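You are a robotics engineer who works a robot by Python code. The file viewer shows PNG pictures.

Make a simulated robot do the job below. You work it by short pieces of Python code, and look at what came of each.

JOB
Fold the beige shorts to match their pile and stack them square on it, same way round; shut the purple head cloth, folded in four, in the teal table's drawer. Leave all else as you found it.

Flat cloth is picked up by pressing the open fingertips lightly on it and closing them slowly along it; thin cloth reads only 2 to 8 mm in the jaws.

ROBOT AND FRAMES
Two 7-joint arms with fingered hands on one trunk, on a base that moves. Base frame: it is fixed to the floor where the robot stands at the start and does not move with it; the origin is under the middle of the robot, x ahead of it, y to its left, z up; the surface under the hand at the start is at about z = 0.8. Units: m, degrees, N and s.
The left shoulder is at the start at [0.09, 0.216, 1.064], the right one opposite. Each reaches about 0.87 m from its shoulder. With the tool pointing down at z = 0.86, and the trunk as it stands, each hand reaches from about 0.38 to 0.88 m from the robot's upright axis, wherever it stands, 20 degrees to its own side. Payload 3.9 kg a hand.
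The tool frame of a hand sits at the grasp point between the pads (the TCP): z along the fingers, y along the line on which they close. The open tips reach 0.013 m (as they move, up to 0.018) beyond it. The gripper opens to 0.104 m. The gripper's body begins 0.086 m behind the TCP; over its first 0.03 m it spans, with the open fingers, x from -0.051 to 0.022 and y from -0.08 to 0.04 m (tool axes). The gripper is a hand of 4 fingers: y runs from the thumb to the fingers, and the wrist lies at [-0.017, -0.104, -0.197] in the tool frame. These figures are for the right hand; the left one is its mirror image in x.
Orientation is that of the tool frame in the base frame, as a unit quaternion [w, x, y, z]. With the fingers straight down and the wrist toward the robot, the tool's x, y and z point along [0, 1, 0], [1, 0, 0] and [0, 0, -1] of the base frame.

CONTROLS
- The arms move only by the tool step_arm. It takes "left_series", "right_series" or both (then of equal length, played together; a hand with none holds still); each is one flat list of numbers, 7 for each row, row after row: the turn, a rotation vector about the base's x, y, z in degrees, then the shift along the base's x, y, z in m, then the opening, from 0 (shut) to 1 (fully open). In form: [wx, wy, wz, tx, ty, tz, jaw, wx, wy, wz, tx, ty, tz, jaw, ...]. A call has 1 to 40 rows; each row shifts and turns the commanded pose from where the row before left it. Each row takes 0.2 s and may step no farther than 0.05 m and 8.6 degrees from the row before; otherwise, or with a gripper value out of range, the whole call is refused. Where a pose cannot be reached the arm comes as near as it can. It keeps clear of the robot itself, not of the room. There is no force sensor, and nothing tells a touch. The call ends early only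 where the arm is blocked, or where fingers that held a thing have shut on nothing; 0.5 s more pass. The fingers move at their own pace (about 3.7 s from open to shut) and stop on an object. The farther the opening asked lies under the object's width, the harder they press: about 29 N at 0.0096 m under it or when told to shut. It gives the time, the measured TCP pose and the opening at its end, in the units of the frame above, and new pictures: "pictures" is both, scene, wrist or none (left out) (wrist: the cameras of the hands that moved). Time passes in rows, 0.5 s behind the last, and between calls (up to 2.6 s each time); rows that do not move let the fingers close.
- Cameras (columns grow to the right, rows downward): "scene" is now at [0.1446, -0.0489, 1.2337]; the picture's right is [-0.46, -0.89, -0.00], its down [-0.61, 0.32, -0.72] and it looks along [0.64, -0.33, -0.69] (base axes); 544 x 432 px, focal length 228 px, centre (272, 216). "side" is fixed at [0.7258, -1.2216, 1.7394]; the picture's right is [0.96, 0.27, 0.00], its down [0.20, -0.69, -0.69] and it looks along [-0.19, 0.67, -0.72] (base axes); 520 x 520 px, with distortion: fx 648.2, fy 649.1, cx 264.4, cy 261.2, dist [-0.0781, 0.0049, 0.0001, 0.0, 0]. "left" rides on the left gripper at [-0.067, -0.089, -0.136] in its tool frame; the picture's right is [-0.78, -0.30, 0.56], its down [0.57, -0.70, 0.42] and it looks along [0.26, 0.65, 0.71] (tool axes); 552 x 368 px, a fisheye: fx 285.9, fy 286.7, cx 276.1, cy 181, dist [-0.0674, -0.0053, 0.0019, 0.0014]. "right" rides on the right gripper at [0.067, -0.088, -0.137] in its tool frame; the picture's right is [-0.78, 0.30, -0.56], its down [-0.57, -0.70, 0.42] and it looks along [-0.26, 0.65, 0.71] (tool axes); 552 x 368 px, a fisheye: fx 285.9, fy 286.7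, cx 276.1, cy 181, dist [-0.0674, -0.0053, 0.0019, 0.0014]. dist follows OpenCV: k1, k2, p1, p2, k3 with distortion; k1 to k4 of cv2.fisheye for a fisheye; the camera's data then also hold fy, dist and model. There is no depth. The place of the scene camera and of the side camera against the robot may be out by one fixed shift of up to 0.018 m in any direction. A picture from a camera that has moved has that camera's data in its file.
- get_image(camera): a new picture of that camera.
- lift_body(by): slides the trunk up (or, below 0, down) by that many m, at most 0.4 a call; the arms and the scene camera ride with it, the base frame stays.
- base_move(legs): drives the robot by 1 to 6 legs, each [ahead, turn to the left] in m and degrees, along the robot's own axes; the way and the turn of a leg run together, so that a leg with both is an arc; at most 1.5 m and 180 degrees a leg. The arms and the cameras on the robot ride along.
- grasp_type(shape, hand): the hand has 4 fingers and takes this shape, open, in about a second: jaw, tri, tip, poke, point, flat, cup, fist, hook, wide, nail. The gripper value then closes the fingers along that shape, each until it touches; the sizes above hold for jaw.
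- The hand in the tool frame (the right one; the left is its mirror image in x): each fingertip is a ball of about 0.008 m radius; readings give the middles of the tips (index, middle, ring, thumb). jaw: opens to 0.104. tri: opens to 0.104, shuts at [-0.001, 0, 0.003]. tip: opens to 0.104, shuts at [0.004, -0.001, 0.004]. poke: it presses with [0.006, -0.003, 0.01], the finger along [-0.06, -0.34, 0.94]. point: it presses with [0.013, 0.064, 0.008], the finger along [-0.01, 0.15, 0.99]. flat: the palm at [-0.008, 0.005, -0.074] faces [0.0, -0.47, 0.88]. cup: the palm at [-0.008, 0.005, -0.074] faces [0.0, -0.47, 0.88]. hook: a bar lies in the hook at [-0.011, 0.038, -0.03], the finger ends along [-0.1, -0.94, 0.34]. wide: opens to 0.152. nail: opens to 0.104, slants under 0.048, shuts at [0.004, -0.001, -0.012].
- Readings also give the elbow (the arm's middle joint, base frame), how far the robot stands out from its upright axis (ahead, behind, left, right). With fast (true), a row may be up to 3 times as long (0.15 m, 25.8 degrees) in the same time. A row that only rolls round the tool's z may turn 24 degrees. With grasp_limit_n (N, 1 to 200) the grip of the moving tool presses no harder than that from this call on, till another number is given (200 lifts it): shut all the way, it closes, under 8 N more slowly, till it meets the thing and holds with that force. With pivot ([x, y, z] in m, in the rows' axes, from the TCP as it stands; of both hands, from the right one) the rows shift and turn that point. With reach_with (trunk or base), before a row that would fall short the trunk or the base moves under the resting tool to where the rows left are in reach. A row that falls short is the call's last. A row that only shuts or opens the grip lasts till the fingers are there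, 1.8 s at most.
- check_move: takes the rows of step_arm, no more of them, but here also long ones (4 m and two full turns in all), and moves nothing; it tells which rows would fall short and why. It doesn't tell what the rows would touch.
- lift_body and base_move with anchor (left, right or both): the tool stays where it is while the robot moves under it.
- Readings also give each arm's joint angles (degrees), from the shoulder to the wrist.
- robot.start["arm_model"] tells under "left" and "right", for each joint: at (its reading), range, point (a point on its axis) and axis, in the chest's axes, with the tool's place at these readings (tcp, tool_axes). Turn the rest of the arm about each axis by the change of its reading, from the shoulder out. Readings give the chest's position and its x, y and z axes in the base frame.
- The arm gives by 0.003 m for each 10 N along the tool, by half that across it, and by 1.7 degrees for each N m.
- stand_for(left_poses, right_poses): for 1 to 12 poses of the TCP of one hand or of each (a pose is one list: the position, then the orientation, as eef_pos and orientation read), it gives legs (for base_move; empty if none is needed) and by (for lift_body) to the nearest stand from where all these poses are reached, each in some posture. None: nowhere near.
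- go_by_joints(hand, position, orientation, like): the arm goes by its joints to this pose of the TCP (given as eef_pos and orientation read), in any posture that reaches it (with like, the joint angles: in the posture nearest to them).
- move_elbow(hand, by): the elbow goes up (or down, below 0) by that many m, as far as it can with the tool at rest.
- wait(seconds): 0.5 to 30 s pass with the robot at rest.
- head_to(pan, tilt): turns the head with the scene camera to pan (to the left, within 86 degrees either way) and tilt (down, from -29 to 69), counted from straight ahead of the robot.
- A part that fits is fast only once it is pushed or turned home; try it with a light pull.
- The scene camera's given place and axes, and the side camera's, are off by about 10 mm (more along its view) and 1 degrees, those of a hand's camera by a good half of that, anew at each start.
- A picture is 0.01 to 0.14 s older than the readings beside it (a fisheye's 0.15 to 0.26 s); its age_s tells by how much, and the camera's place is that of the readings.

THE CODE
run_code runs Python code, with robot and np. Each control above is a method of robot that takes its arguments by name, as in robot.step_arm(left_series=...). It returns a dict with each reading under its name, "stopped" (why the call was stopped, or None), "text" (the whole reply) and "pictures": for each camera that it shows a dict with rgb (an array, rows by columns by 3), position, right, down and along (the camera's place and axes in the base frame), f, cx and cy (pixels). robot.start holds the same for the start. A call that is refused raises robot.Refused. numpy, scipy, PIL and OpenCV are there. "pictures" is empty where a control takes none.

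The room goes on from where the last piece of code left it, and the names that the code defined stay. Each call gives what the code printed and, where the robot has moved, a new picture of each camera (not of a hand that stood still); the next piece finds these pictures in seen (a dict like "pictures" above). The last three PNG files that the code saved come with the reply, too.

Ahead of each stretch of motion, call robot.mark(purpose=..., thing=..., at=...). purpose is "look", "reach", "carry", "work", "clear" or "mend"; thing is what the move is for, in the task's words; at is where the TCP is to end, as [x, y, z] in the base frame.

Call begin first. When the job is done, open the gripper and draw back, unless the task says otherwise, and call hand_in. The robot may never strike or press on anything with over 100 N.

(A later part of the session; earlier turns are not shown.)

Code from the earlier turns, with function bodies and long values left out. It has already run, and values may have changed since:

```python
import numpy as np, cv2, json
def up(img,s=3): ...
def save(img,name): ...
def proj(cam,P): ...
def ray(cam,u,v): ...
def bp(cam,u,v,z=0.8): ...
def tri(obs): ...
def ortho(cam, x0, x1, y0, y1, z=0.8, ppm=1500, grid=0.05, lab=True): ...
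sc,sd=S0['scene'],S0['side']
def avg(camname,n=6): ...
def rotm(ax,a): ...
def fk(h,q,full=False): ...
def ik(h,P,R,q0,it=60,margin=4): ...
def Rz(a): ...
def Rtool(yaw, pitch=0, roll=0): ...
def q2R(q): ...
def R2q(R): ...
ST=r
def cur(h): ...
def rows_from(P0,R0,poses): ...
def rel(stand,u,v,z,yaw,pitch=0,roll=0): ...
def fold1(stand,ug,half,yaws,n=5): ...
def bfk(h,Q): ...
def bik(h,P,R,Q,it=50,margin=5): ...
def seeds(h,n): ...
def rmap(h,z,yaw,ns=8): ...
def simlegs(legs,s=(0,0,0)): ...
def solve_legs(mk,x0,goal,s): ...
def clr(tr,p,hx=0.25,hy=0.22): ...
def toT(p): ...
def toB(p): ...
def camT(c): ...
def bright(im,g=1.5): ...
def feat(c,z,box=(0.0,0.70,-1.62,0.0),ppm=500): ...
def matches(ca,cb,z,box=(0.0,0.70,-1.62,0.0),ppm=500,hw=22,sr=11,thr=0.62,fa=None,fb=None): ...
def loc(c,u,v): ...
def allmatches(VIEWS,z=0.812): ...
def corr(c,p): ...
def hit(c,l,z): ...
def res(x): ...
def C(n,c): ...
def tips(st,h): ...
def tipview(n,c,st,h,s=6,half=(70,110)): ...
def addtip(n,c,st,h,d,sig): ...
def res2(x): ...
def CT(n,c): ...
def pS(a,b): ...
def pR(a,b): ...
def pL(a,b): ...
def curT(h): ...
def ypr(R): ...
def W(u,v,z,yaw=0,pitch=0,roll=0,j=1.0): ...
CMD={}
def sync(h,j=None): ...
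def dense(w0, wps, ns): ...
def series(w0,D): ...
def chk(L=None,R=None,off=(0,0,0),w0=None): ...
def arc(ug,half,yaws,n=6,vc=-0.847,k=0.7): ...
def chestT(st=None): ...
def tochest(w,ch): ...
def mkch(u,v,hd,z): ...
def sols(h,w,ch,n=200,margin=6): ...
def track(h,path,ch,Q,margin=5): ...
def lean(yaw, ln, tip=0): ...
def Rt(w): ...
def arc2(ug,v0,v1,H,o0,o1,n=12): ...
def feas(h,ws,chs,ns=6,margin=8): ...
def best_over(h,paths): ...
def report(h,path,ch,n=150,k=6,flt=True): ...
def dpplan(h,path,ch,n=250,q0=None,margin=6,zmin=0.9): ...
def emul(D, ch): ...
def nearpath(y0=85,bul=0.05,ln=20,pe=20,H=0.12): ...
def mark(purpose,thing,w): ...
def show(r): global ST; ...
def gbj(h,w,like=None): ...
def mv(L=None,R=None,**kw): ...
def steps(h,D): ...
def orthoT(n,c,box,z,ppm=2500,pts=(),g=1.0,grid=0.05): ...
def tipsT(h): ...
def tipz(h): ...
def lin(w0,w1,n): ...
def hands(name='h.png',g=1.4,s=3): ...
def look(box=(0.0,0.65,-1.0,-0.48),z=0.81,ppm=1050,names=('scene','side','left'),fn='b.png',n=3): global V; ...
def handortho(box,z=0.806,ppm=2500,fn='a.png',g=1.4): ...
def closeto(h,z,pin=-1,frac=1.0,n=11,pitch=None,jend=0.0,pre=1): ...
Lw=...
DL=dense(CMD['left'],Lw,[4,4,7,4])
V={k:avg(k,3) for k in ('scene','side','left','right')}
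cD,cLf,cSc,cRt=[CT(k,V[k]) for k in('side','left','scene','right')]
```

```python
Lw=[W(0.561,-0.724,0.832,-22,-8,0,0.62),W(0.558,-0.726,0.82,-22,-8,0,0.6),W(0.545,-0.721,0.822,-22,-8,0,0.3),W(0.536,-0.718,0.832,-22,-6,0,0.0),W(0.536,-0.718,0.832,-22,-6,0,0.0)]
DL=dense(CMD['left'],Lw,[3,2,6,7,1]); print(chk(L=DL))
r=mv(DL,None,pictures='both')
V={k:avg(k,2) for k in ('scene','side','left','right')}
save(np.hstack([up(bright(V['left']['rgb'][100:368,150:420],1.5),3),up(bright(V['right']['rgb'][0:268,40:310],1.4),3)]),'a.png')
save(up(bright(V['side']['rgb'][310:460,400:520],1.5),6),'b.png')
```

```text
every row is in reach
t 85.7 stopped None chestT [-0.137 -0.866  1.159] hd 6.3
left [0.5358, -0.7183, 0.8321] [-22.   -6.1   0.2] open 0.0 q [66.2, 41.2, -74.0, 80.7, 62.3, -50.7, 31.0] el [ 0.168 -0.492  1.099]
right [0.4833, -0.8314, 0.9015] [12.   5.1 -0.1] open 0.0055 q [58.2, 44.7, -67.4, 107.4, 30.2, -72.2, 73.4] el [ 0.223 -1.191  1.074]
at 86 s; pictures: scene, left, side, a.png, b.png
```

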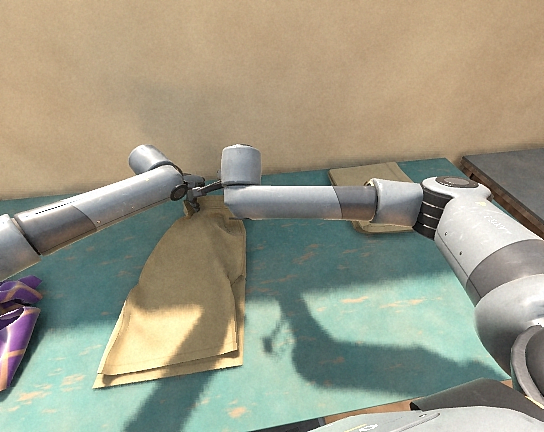

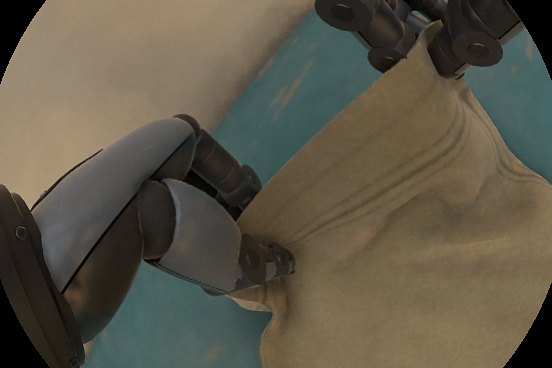

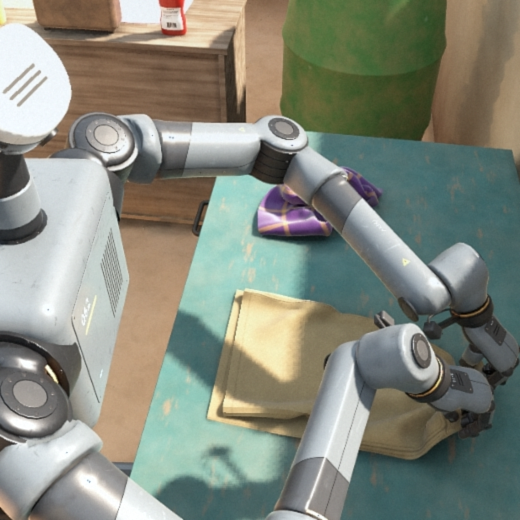

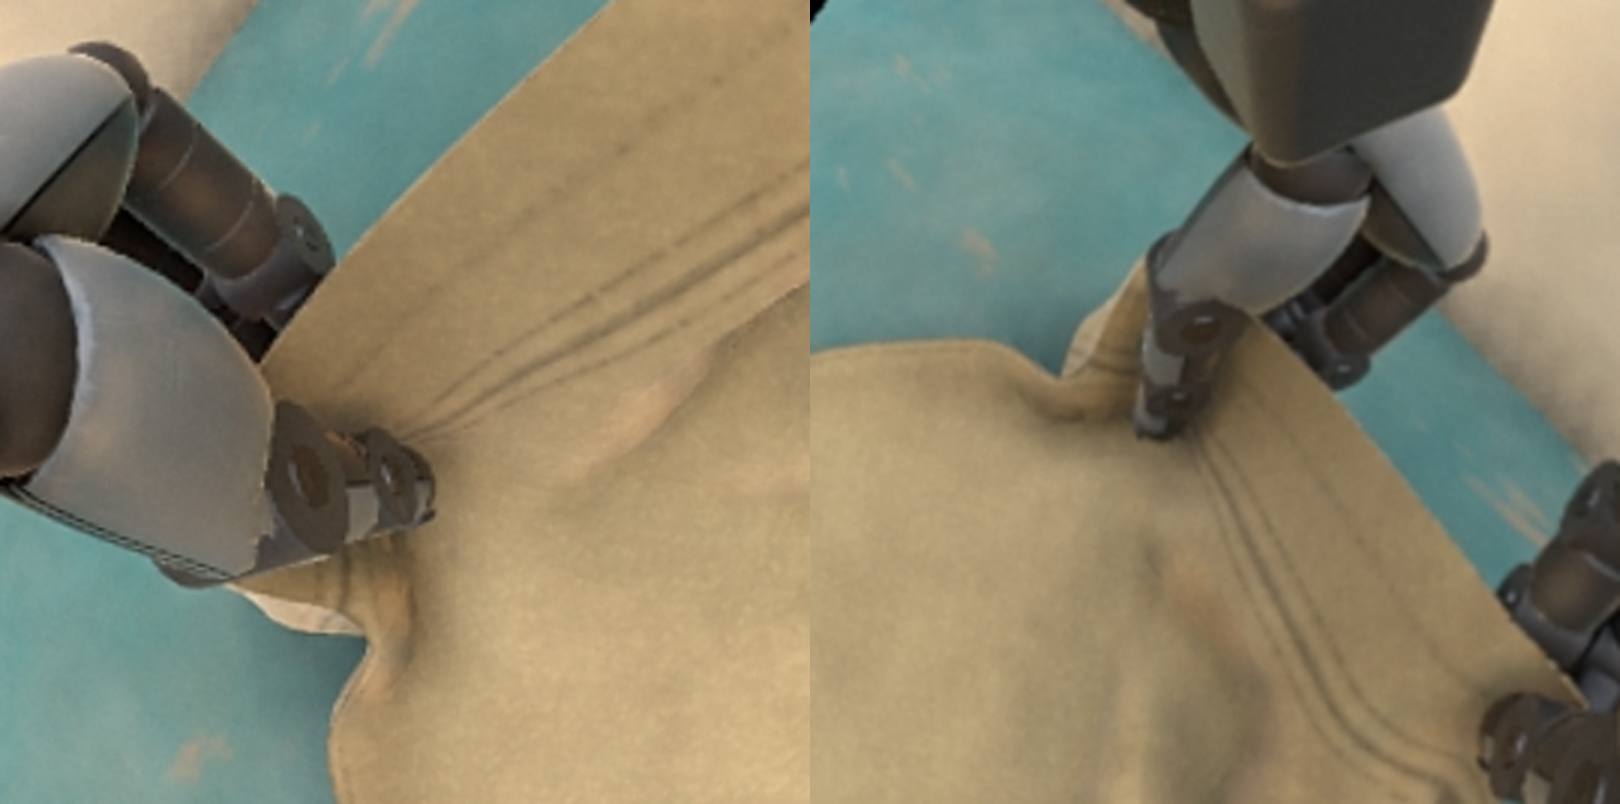

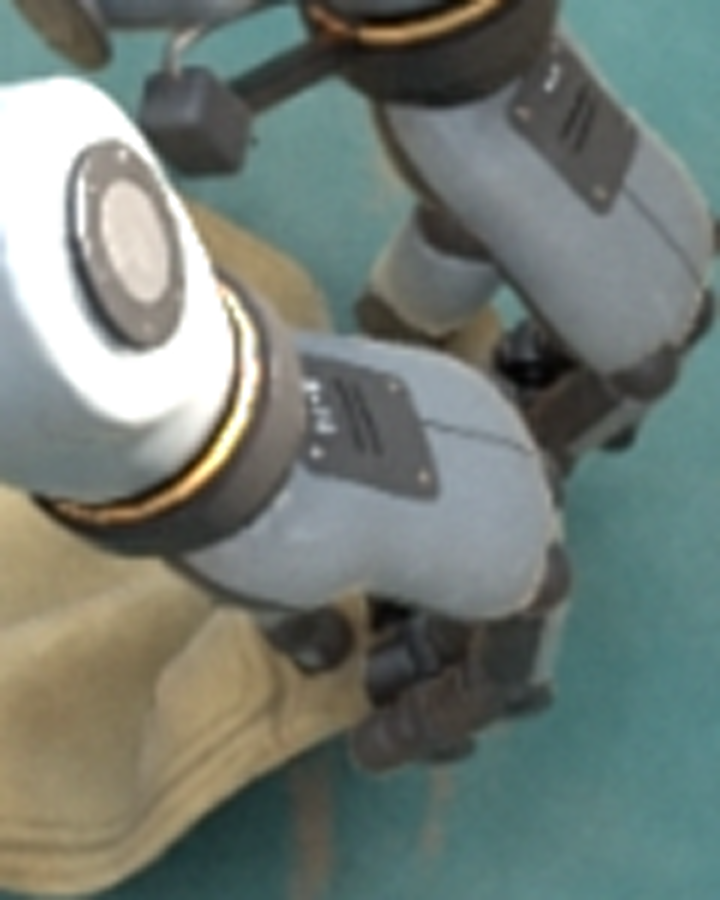

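```python
mark('work','beige shorts: fold the waist over onto the hems',W(0.096,-0.76,0.838))
DL=dense(CMD['left'],[W(0.49,-0.697,0.875,-18,0,0,0),W(0.42,-0.695,0.935,-16,6,0,0)],[4,5])
DR=dense(CMD['right'],[W(0.478,-0.832,0.908,13,5,0,0),W(0.42,-0.832,0.954,16,6,0,0)],[4,5])
c=chk(L=DL,R=DR); print(c)
if c.startswith('every'):
    r=mv(DL,DR,pictures='both'); _=hands(); Dx=avg('side',2); save(up(bright(Dx['rgb'][270:490,200:520],1.3),4),'a.png')
```

```text
every row is in reach
t 88.2 stopped None chestT [-0.137 -0.866  1.159] hd 6.3
left [0.4185, -0.6967, 0.9361] [-16.2   6.2   0.3] open 0.0 q [56.0, 69.9, -65.6, 125.6, 42.0, -55.0, 58.5] el [ 0.068 -0.386  1.135]
right [0.4175, -0.8309, 0.9547] [15.9  5.8  0.2] open 0.0055 q [58.8, 51.1, -64.4, 124.0, 33.3, -79.6, 75.3] el [ 0.217 -1.218  1.094]
at 89 s; pictures: scene, right, left, side, h.png, a.png
```

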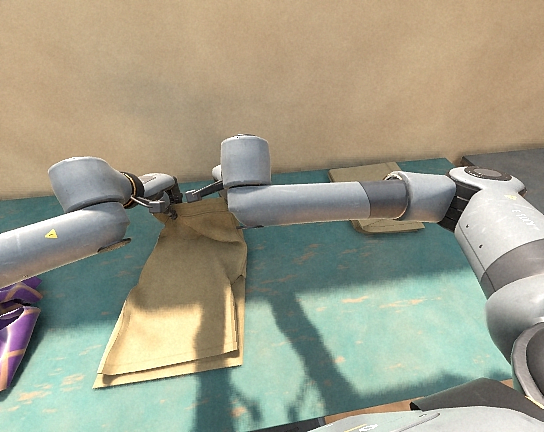

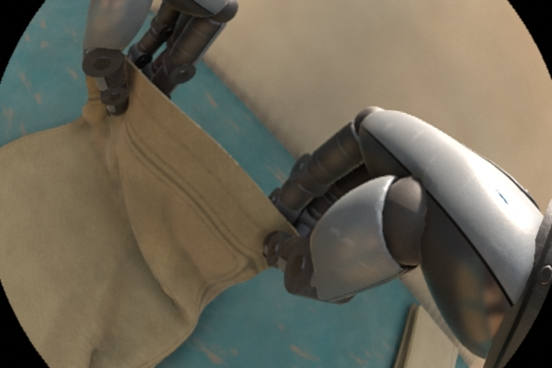

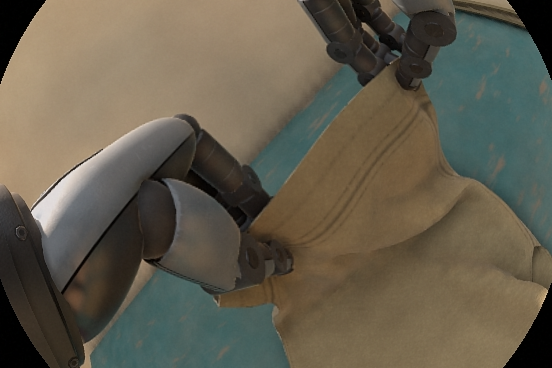

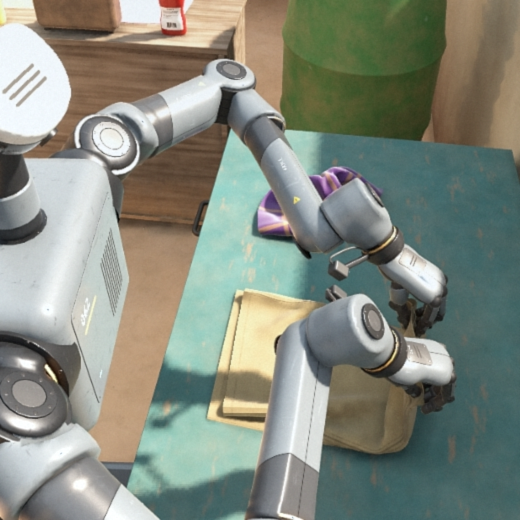

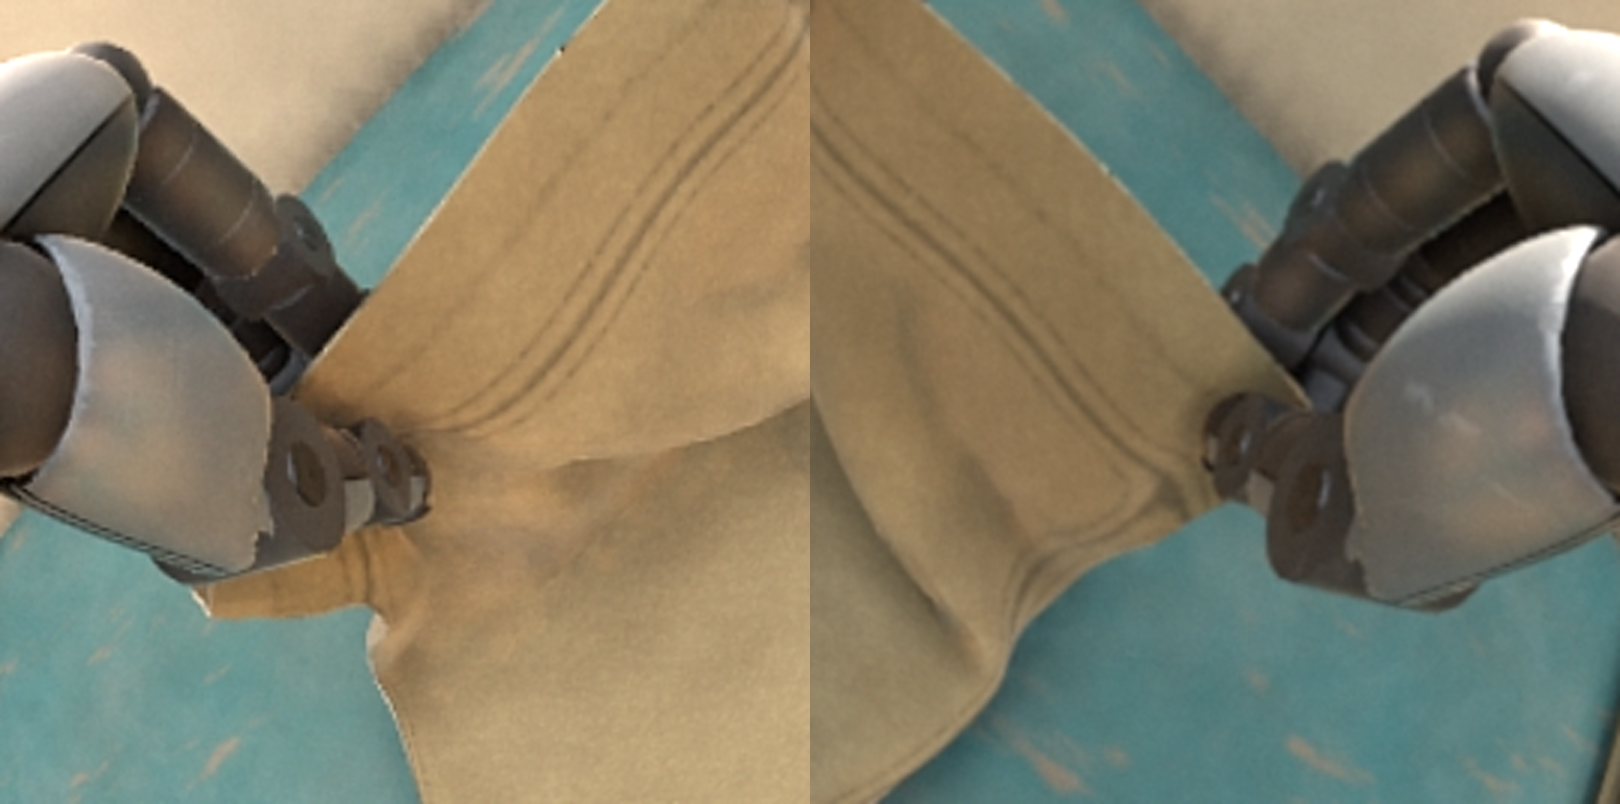

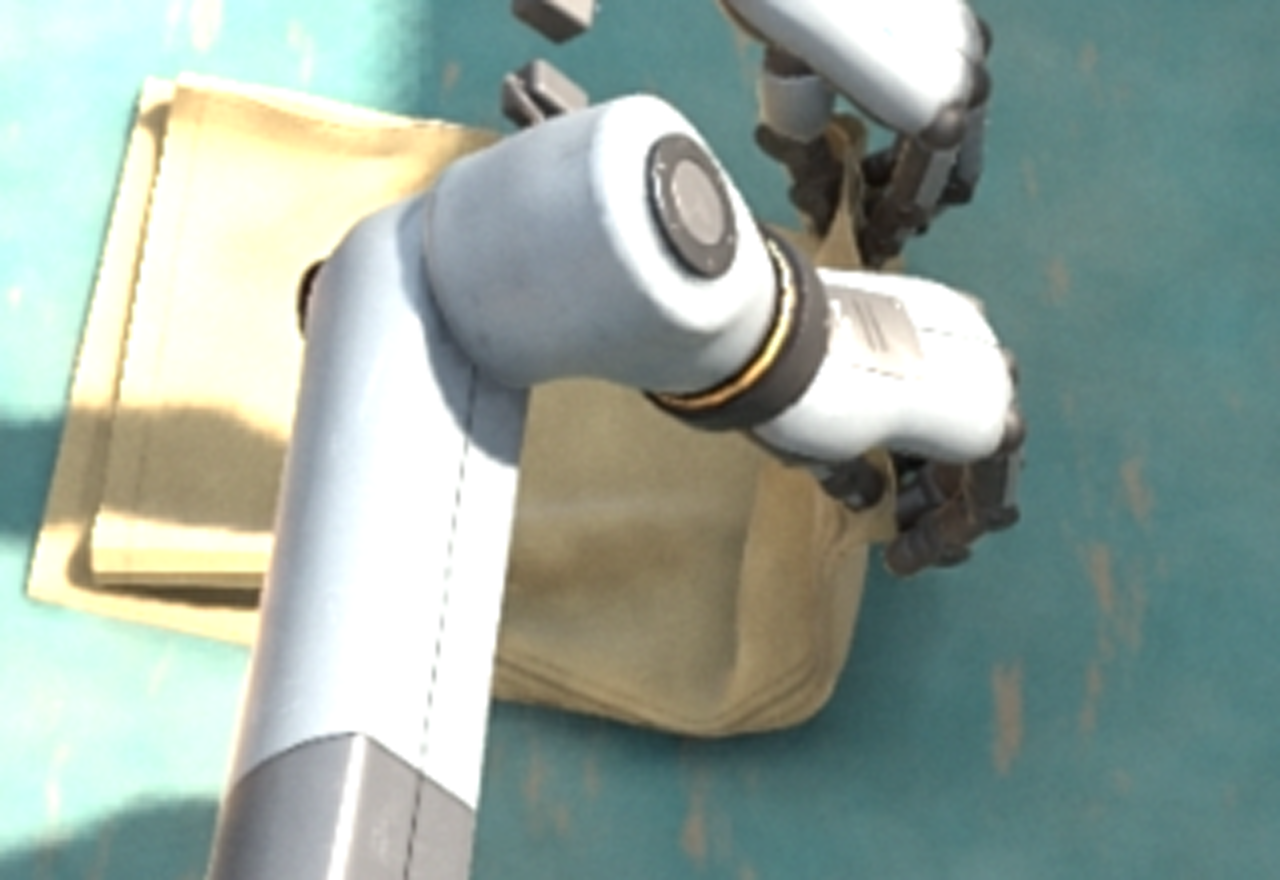

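```python
r=show(robot.base_move(legs=[[-0.22,0]],anchor='both')); print(r['text'][-200:] if r['stopped'] else '')
sync('left'); sync('right')
Lw=[W(0.36,-0.70,0.998,-16,10,0,0),W(0.31,-0.70,1.03,-16,14,0,0),W(0.25,-0.70,0.985,-16,22,0,0),W(0.16,-0.70,0.89,-16,36,0,0),W(0.122,-0.70,0.85,-16,42,0,0)]
Rw=[W(0.36,-0.832,1.017,16,10,0,0),W(0.31,-0.832,1.049,16,14,0,0),W(0.245,-0.832,1.0,16,22,0,0),W(0.151,-0.832,0.903,16,36,0,0),W(0.112,-0.832,0.862,16,42,0,0)]
ns=[4,3,4,6,4]
DL=dense(CMD['left'],Lw,ns); DR=dense(CMD['right'],Rw,ns)
c=chk(L=DL,R=DR); print(c)
```

```text
t 94.0 stopped None chestT [-0.355 -0.89   1.16 ] hd 6.3
left [0.421, -0.6955, 0.9356] [-16.2   5.9   0.3] open 0.0 q [74.2, 38.3, -69.2, 63.2, 67.8, -44.8, 23.0] el [-0.03  -0.539  1.134]
right [0.4188, -0.8307, 0.9547] [15.9  5.9 -0. ] open 0.0055 q [74.5, 29.0, -66.1, 65.7, 47.5, -57.3, 49.4] el [ 0.043 -1.117  1.121]

every row is in reach
at 94 s; pictures: scene, side
```

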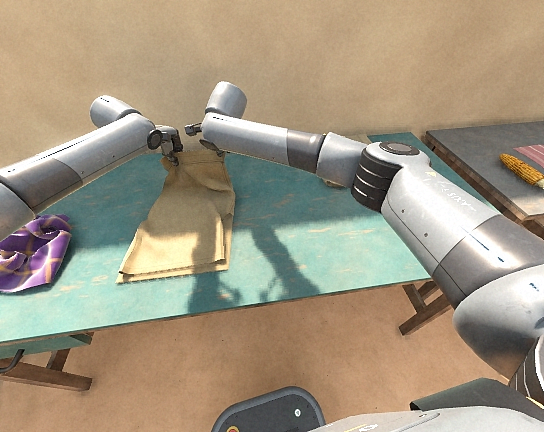

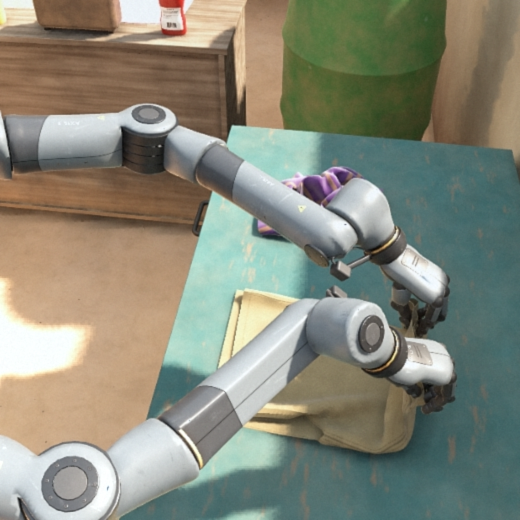

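```python
r=mv(DL,DR,pictures='both'); look(box=(0.0,0.45,-0.95,-0.48),z=0.815,ppm=1500,names=('scene','side'))
save(up(bright(V['side']['rgb'][270:490,170:420],1.1),5),'a.png'); save(up(bright(V['scene']['rgb'][170:330,90:290],1.1),6),'c.png')
```

```text
t 98.6 stopped None chestT [-0.355 -0.89   1.159] hd 6.3
left [0.1218, -0.7001, 0.8499] [-16.   41.7   0.1] open 0.0 q [-11.7, 52.1, -33.1, 118.7, -59.8, -17.6, 97.6] el [-0.364 -0.448  0.969]
right [0.1111, -0.8317, 0.8612] [16.1 42.   0. ] open 0.003 q [37.8, 44.1, -89.9, 119.8, -43.9, -79.5, 103.4] el [-0.065 -1.245  0.989]
at 99 s; pictures: scene, right, left, side, b.png, a.png, c.png
```

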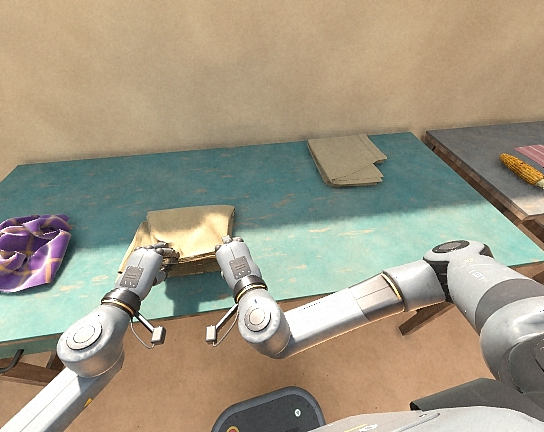

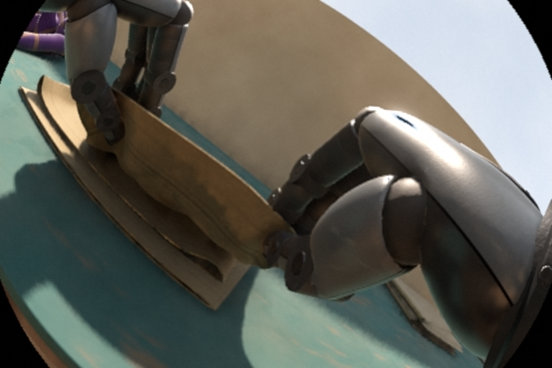

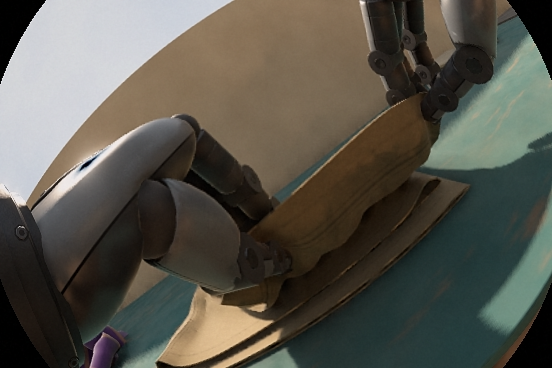

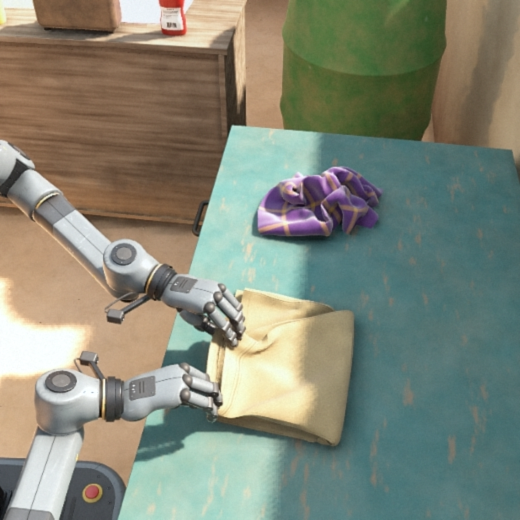

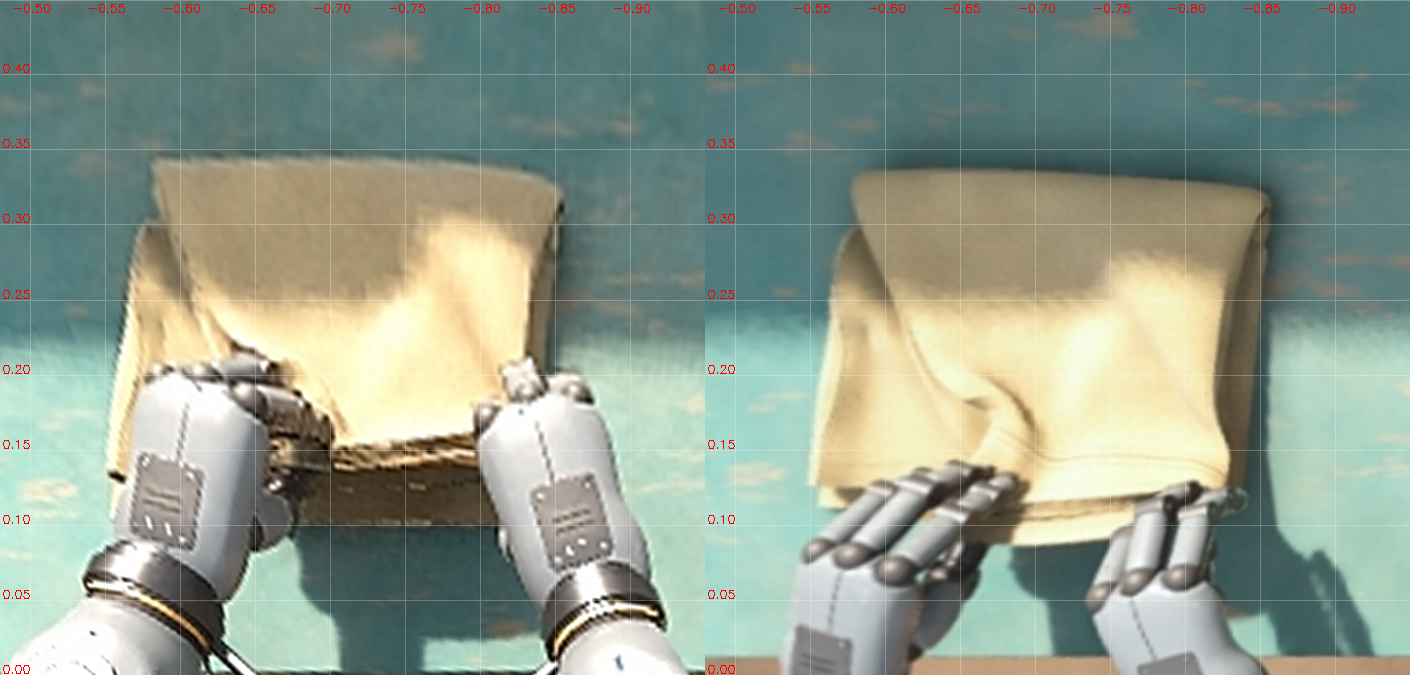

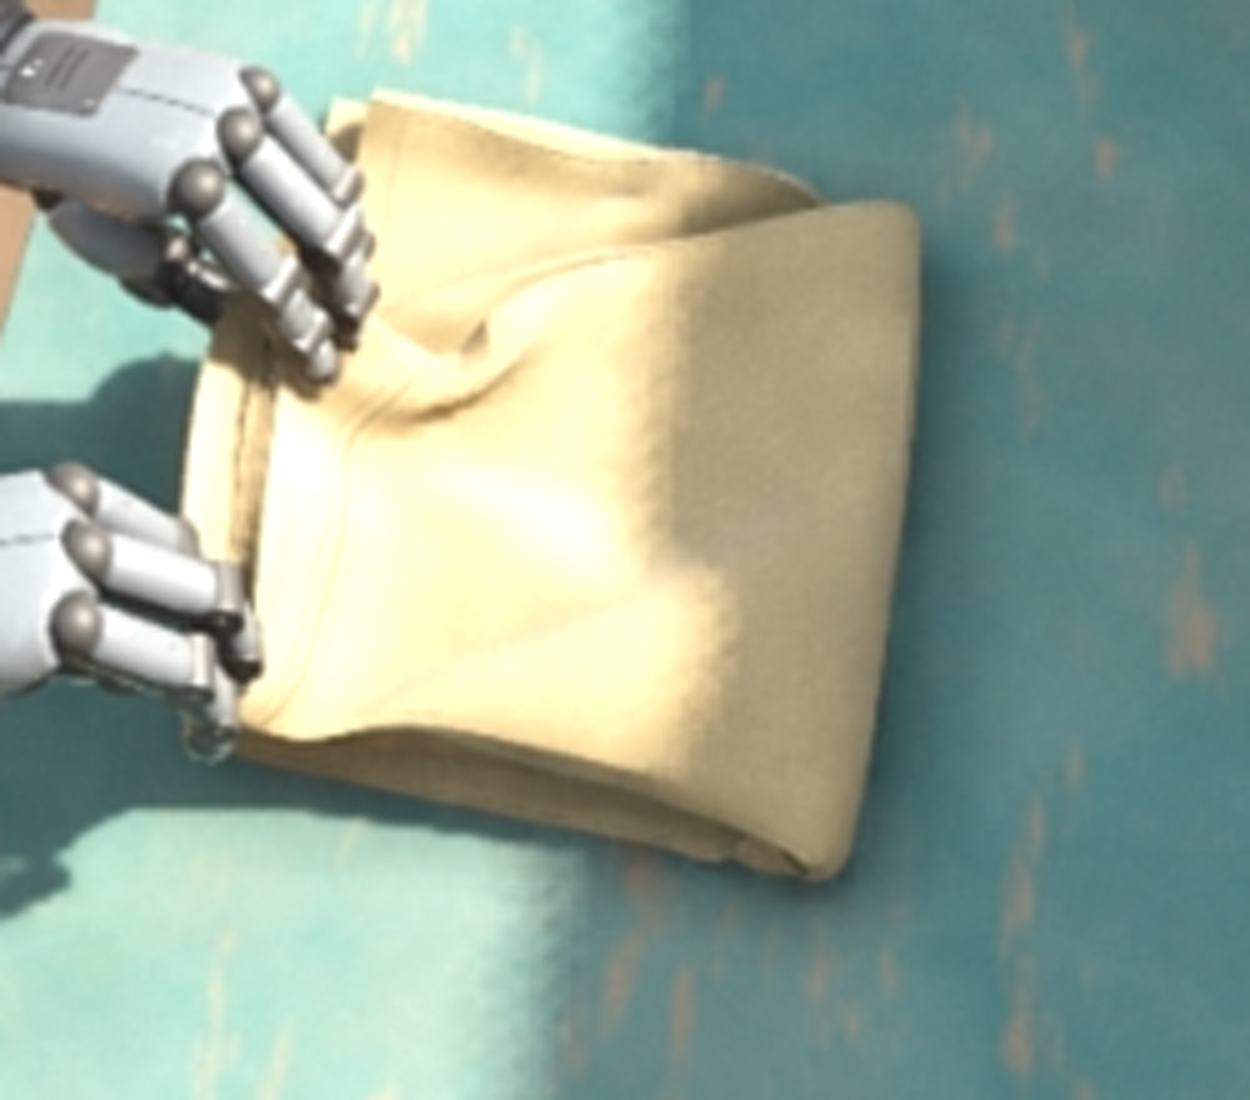

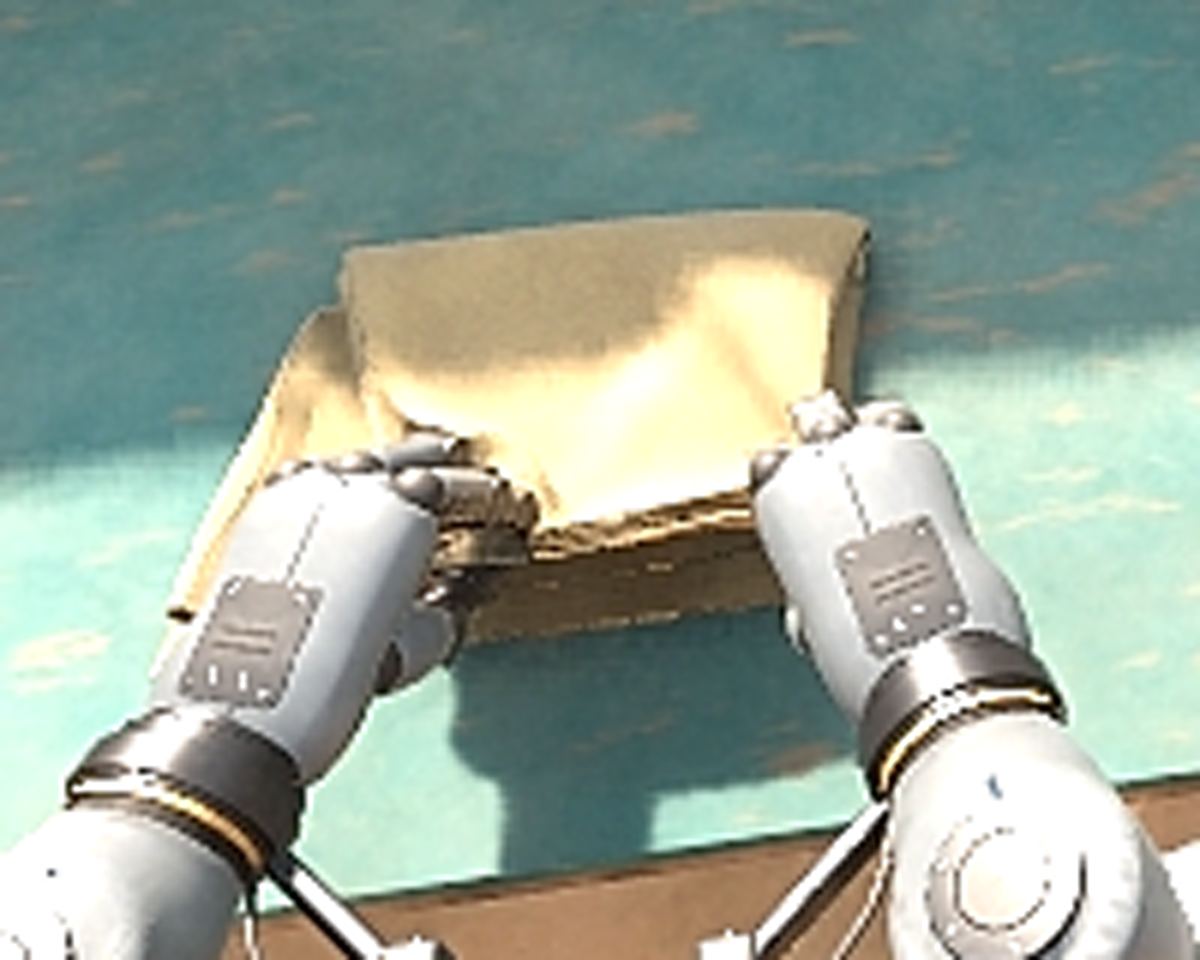

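```python
Lw=[W(0.10,-0.70,0.84,-16,44,0,0),W(0.092,-0.70,0.836,-16,45,0,0)]
Rw=[W(0.09,-0.832,0.848,16,44,0,0),W(0.083,-0.832,0.842,16,45,0,0)]
DL=dense(CMD['left'],Lw,[3,2]); DR=dense(CMD['right'],Rw,[3,2])
Lw2=[W(0.09,-0.70,0.838,-16,45,0,0.3),W(0.045,-0.69,0.846,-16,42,0,0.5),W(0.06,-0.655,0.91,-14,20,0,0.6),W(0.2,-0.62,0.94,-10,5,0,0.65)]
Rw2=[W(0.081,-0.832,0.844,16,45,0,0.3),W(0.04,-0.84,0.852,16,42,0,0.5),W(0.06,-0.865,0.915,14,20,0,0.6),W(0.2,-0.87,0.945,10,5,0,0.65)]
ns=[6,4,5,6]
DL2=dense(DL[-1],Lw2,ns); DR2=dense(DR[-1],Rw2,ns)
c=chk(L=np.vstack([DL,DL2]),R=np.vstack([DR,DR2])); print(c)
if c.startswith('every'):
    mv(DL,DR)
    mark('clear','beige shorts',W(0.2,-0.75,0.94))
    r=mv(DL2,DR2,pictures='both'); look(box=(0.0,0.45,-0.95,-0.48),z=0.815,ppm=1500,names=('scene','side'))
    save(up(bright(V['side']['rgb'][270:490,170:420],1.0),5),'a.png')
```

```text
every row is in reach
t 100.3 stopped None chestT [-0.355 -0.89   1.16 ] hd 6.3
left [0.0916, -0.7003, 0.8356] [-15.8  44.8  -0.3] open 0.0 q [-29.8, 20.8, -14.1, 116.7, -83.8, 9.5, 95.7] el [-0.448 -0.587  0.912]
right [0.0824, -0.8319, 0.8415] [16.2 44.8 -0.4] open 0.003 q [34.8, 42.2, -93.8, 117.1, -51.9, -82.3, 106.1] el [-0.077 -1.241  0.975]
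t 107.1 stopped None chestT [-0.355 -0.89   1.16 ] hd 6.3
left [0.2006, -0.6202, 0.9383] [-10.2   5.1  -0.1] open 0.0669 q [19.8, 19.3, 11.3, 109.1, -149.8, 89.5, 168.8] el [-0.189 -0.554  0.916]
right [0.2017, -0.8711, 0.9432] [10.   5.1  0.2] open 0.0667 q [48.8, 45.0, -56.4, 122.7, 26.4, -87.5, 72.4] el [-0.018 -1.233  1.044]
at 107 s; pictures: scene, right, left, side, b.png, a.png
```

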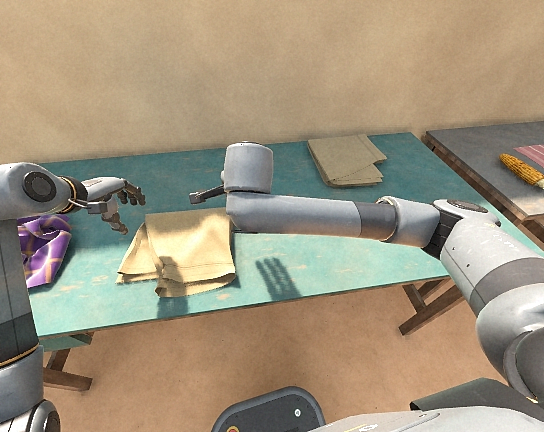

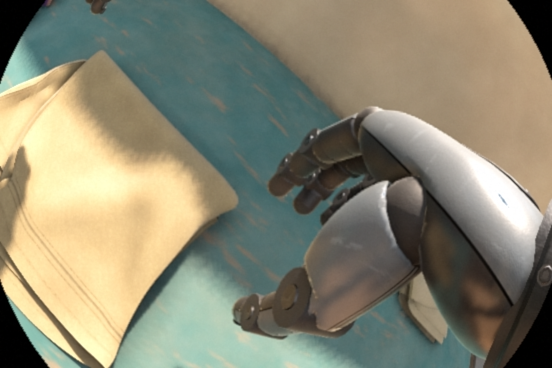

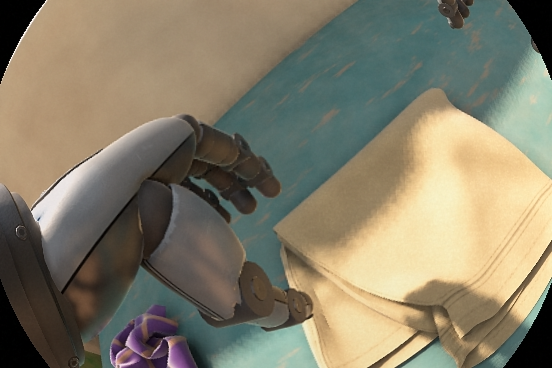

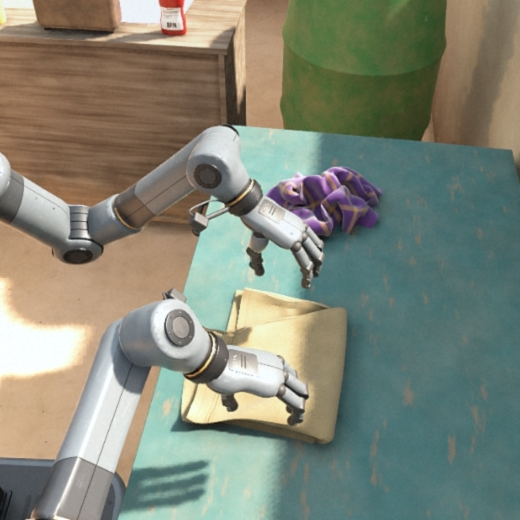

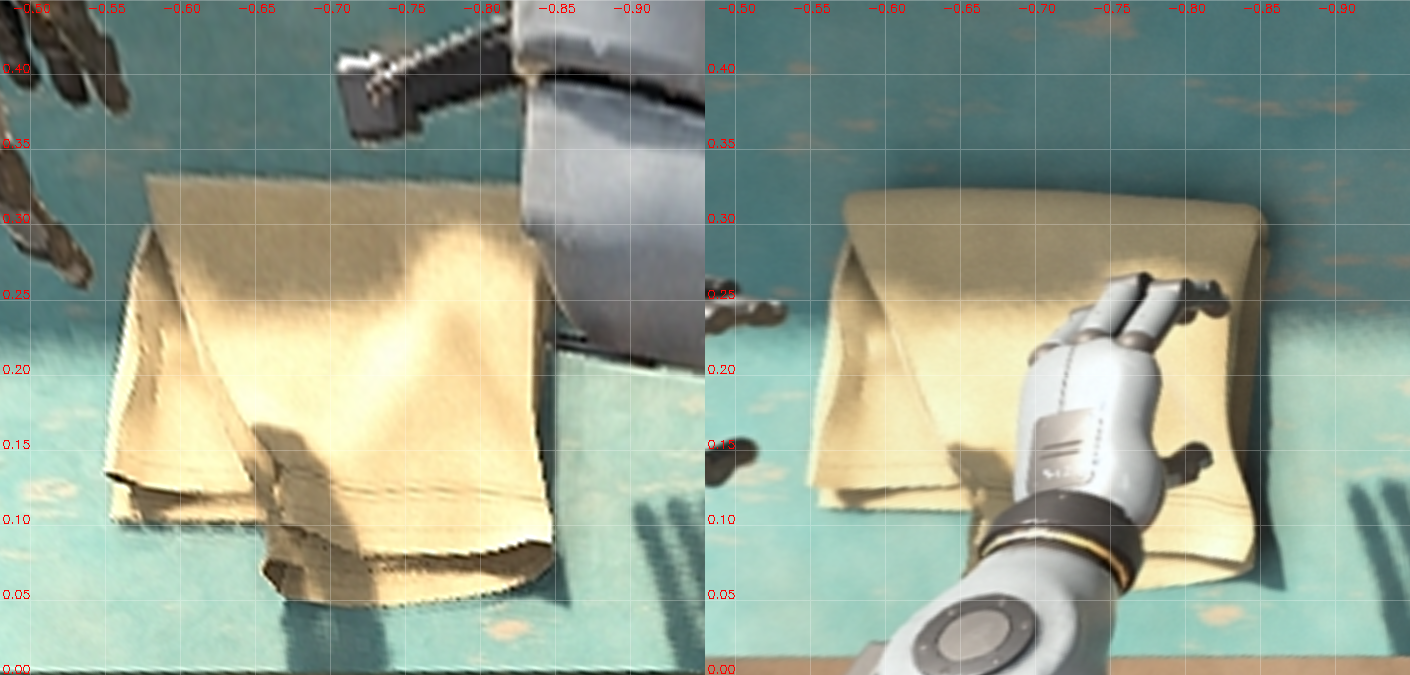

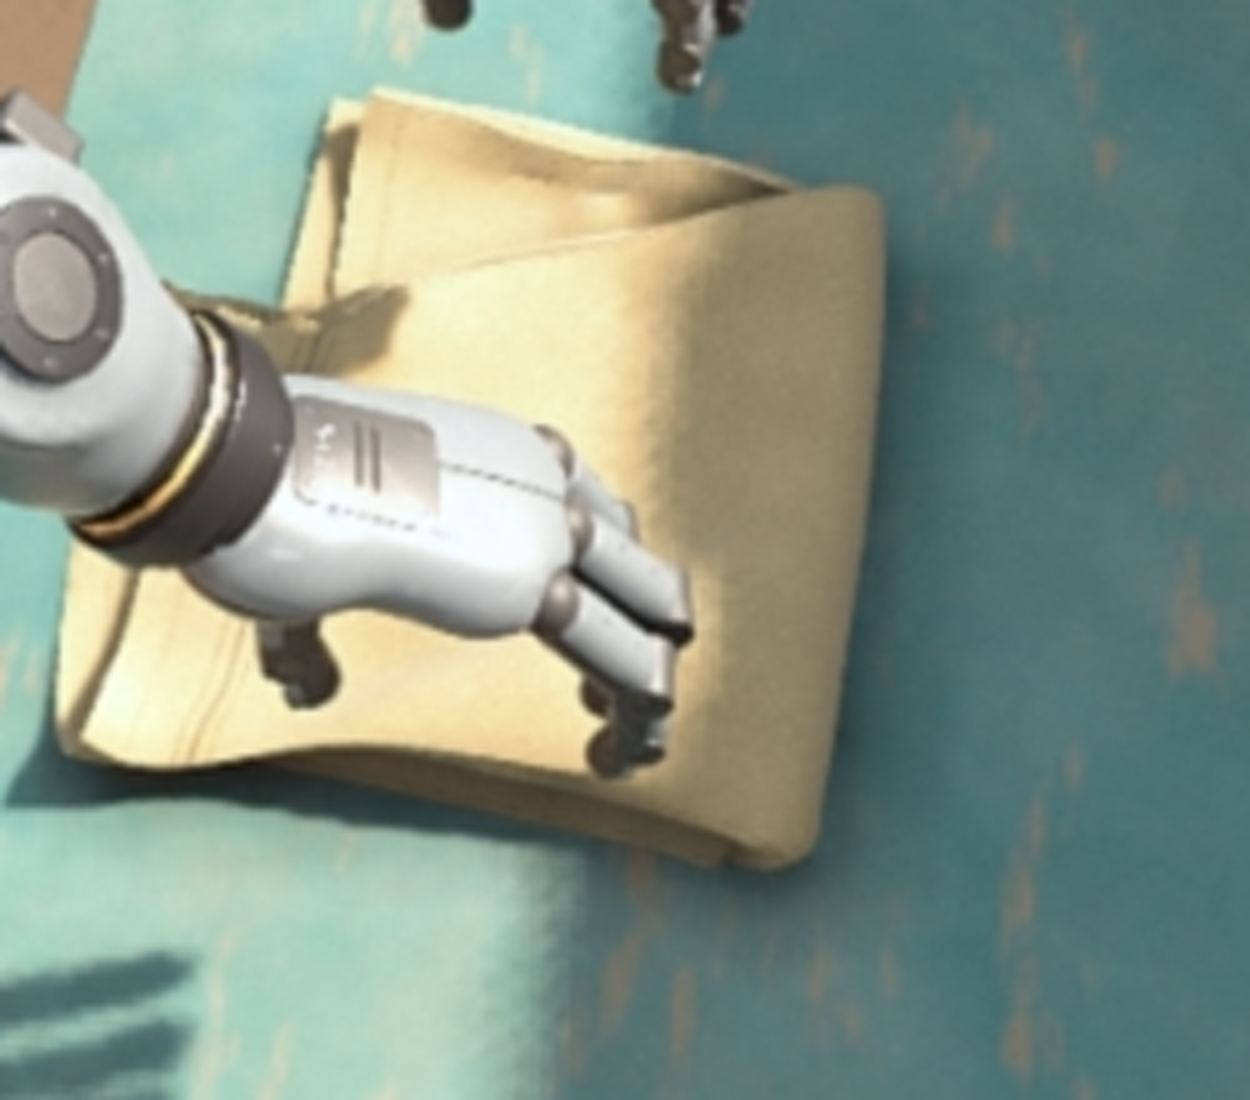

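```python
c_=CT('scene',sc)
print('wall foot',bp(c_,190/3,1047/3,0),bp(c_,385/3,945/3,0))
cS=CT('scene',V['scene'])
print('legs right',bp(cS,403,334,0),bp(cS,440,316,0),'left',bp(cS,90,388,0),'table end',bp(cS,410,132,0.8),bp(cS,540,262,0.8),'other table',bp(cS,426,132,0.825))
save(up(V['scene']['rgb'],3),'s.png')
# pile corners again from this stand
save(ortho(cS,0.3,0.75,-1.55,-1.1,z=0.83,ppm=1500),'a.png')
ch=chestT(); qn=np.array(ST['left_joint angles'])
wl=W(0.30,-0.597,0.90,-10,-6,0,0.65)
for like in ([50,30,-40,90,40,-60,20],[40,20,-20,90,30,-75,10]):
    P,R=tochest(wl,ch); qg,e=ik('left',P,R,like); print(qg.round(),e)
    for s in np.linspace(0,1,7):
        p,r_=fk('left',qn+(qg-qn)*s); print('  ',ch[0]+ch[1]@p)
```

```text
wall foot [0.726 0.522 0.   ] [0.722 0.229 0.   ]
legs right [ 0.037 -1.644  0.   ] [ 0.093 -1.899  0.   ] left [ 0.034 -0.061  0.   ] table end [ 0.705 -1.692  0.8  ] [ 0.006 -1.658  0.8  ] other table [ 0.652 -1.726  0.825]
[ 44.  44. -33.  88.  50. -74.  20.] 8.79734900334472e-05
   [ 0.201 -0.621  0.939]
   [ 0.237 -0.732  1.056]
   [ 0.248 -0.763  1.187]
   [ 0.297 -0.707  1.253]
   [ 0.373 -0.632  1.196]
   [ 0.392 -0.595  1.041]
   [ 0.3   -0.597  0.9  ]
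[ 39.  27. -16.  85.  34. -84.   8.] 1.342668270522777e-05
   [ 0.201 -0.621  0.939]
   [ 0.251 -0.713  1.059]
   [ 0.272 -0.716  1.196]
   [ 0.314 -0.63   1.257]
   [ 0.373 -0.545  1.184]
   [ 0.383 -0.539  1.027]
   [ 0.3   -0.597  0.9  ]
at 107 s; pictures: s.png, a.png
```

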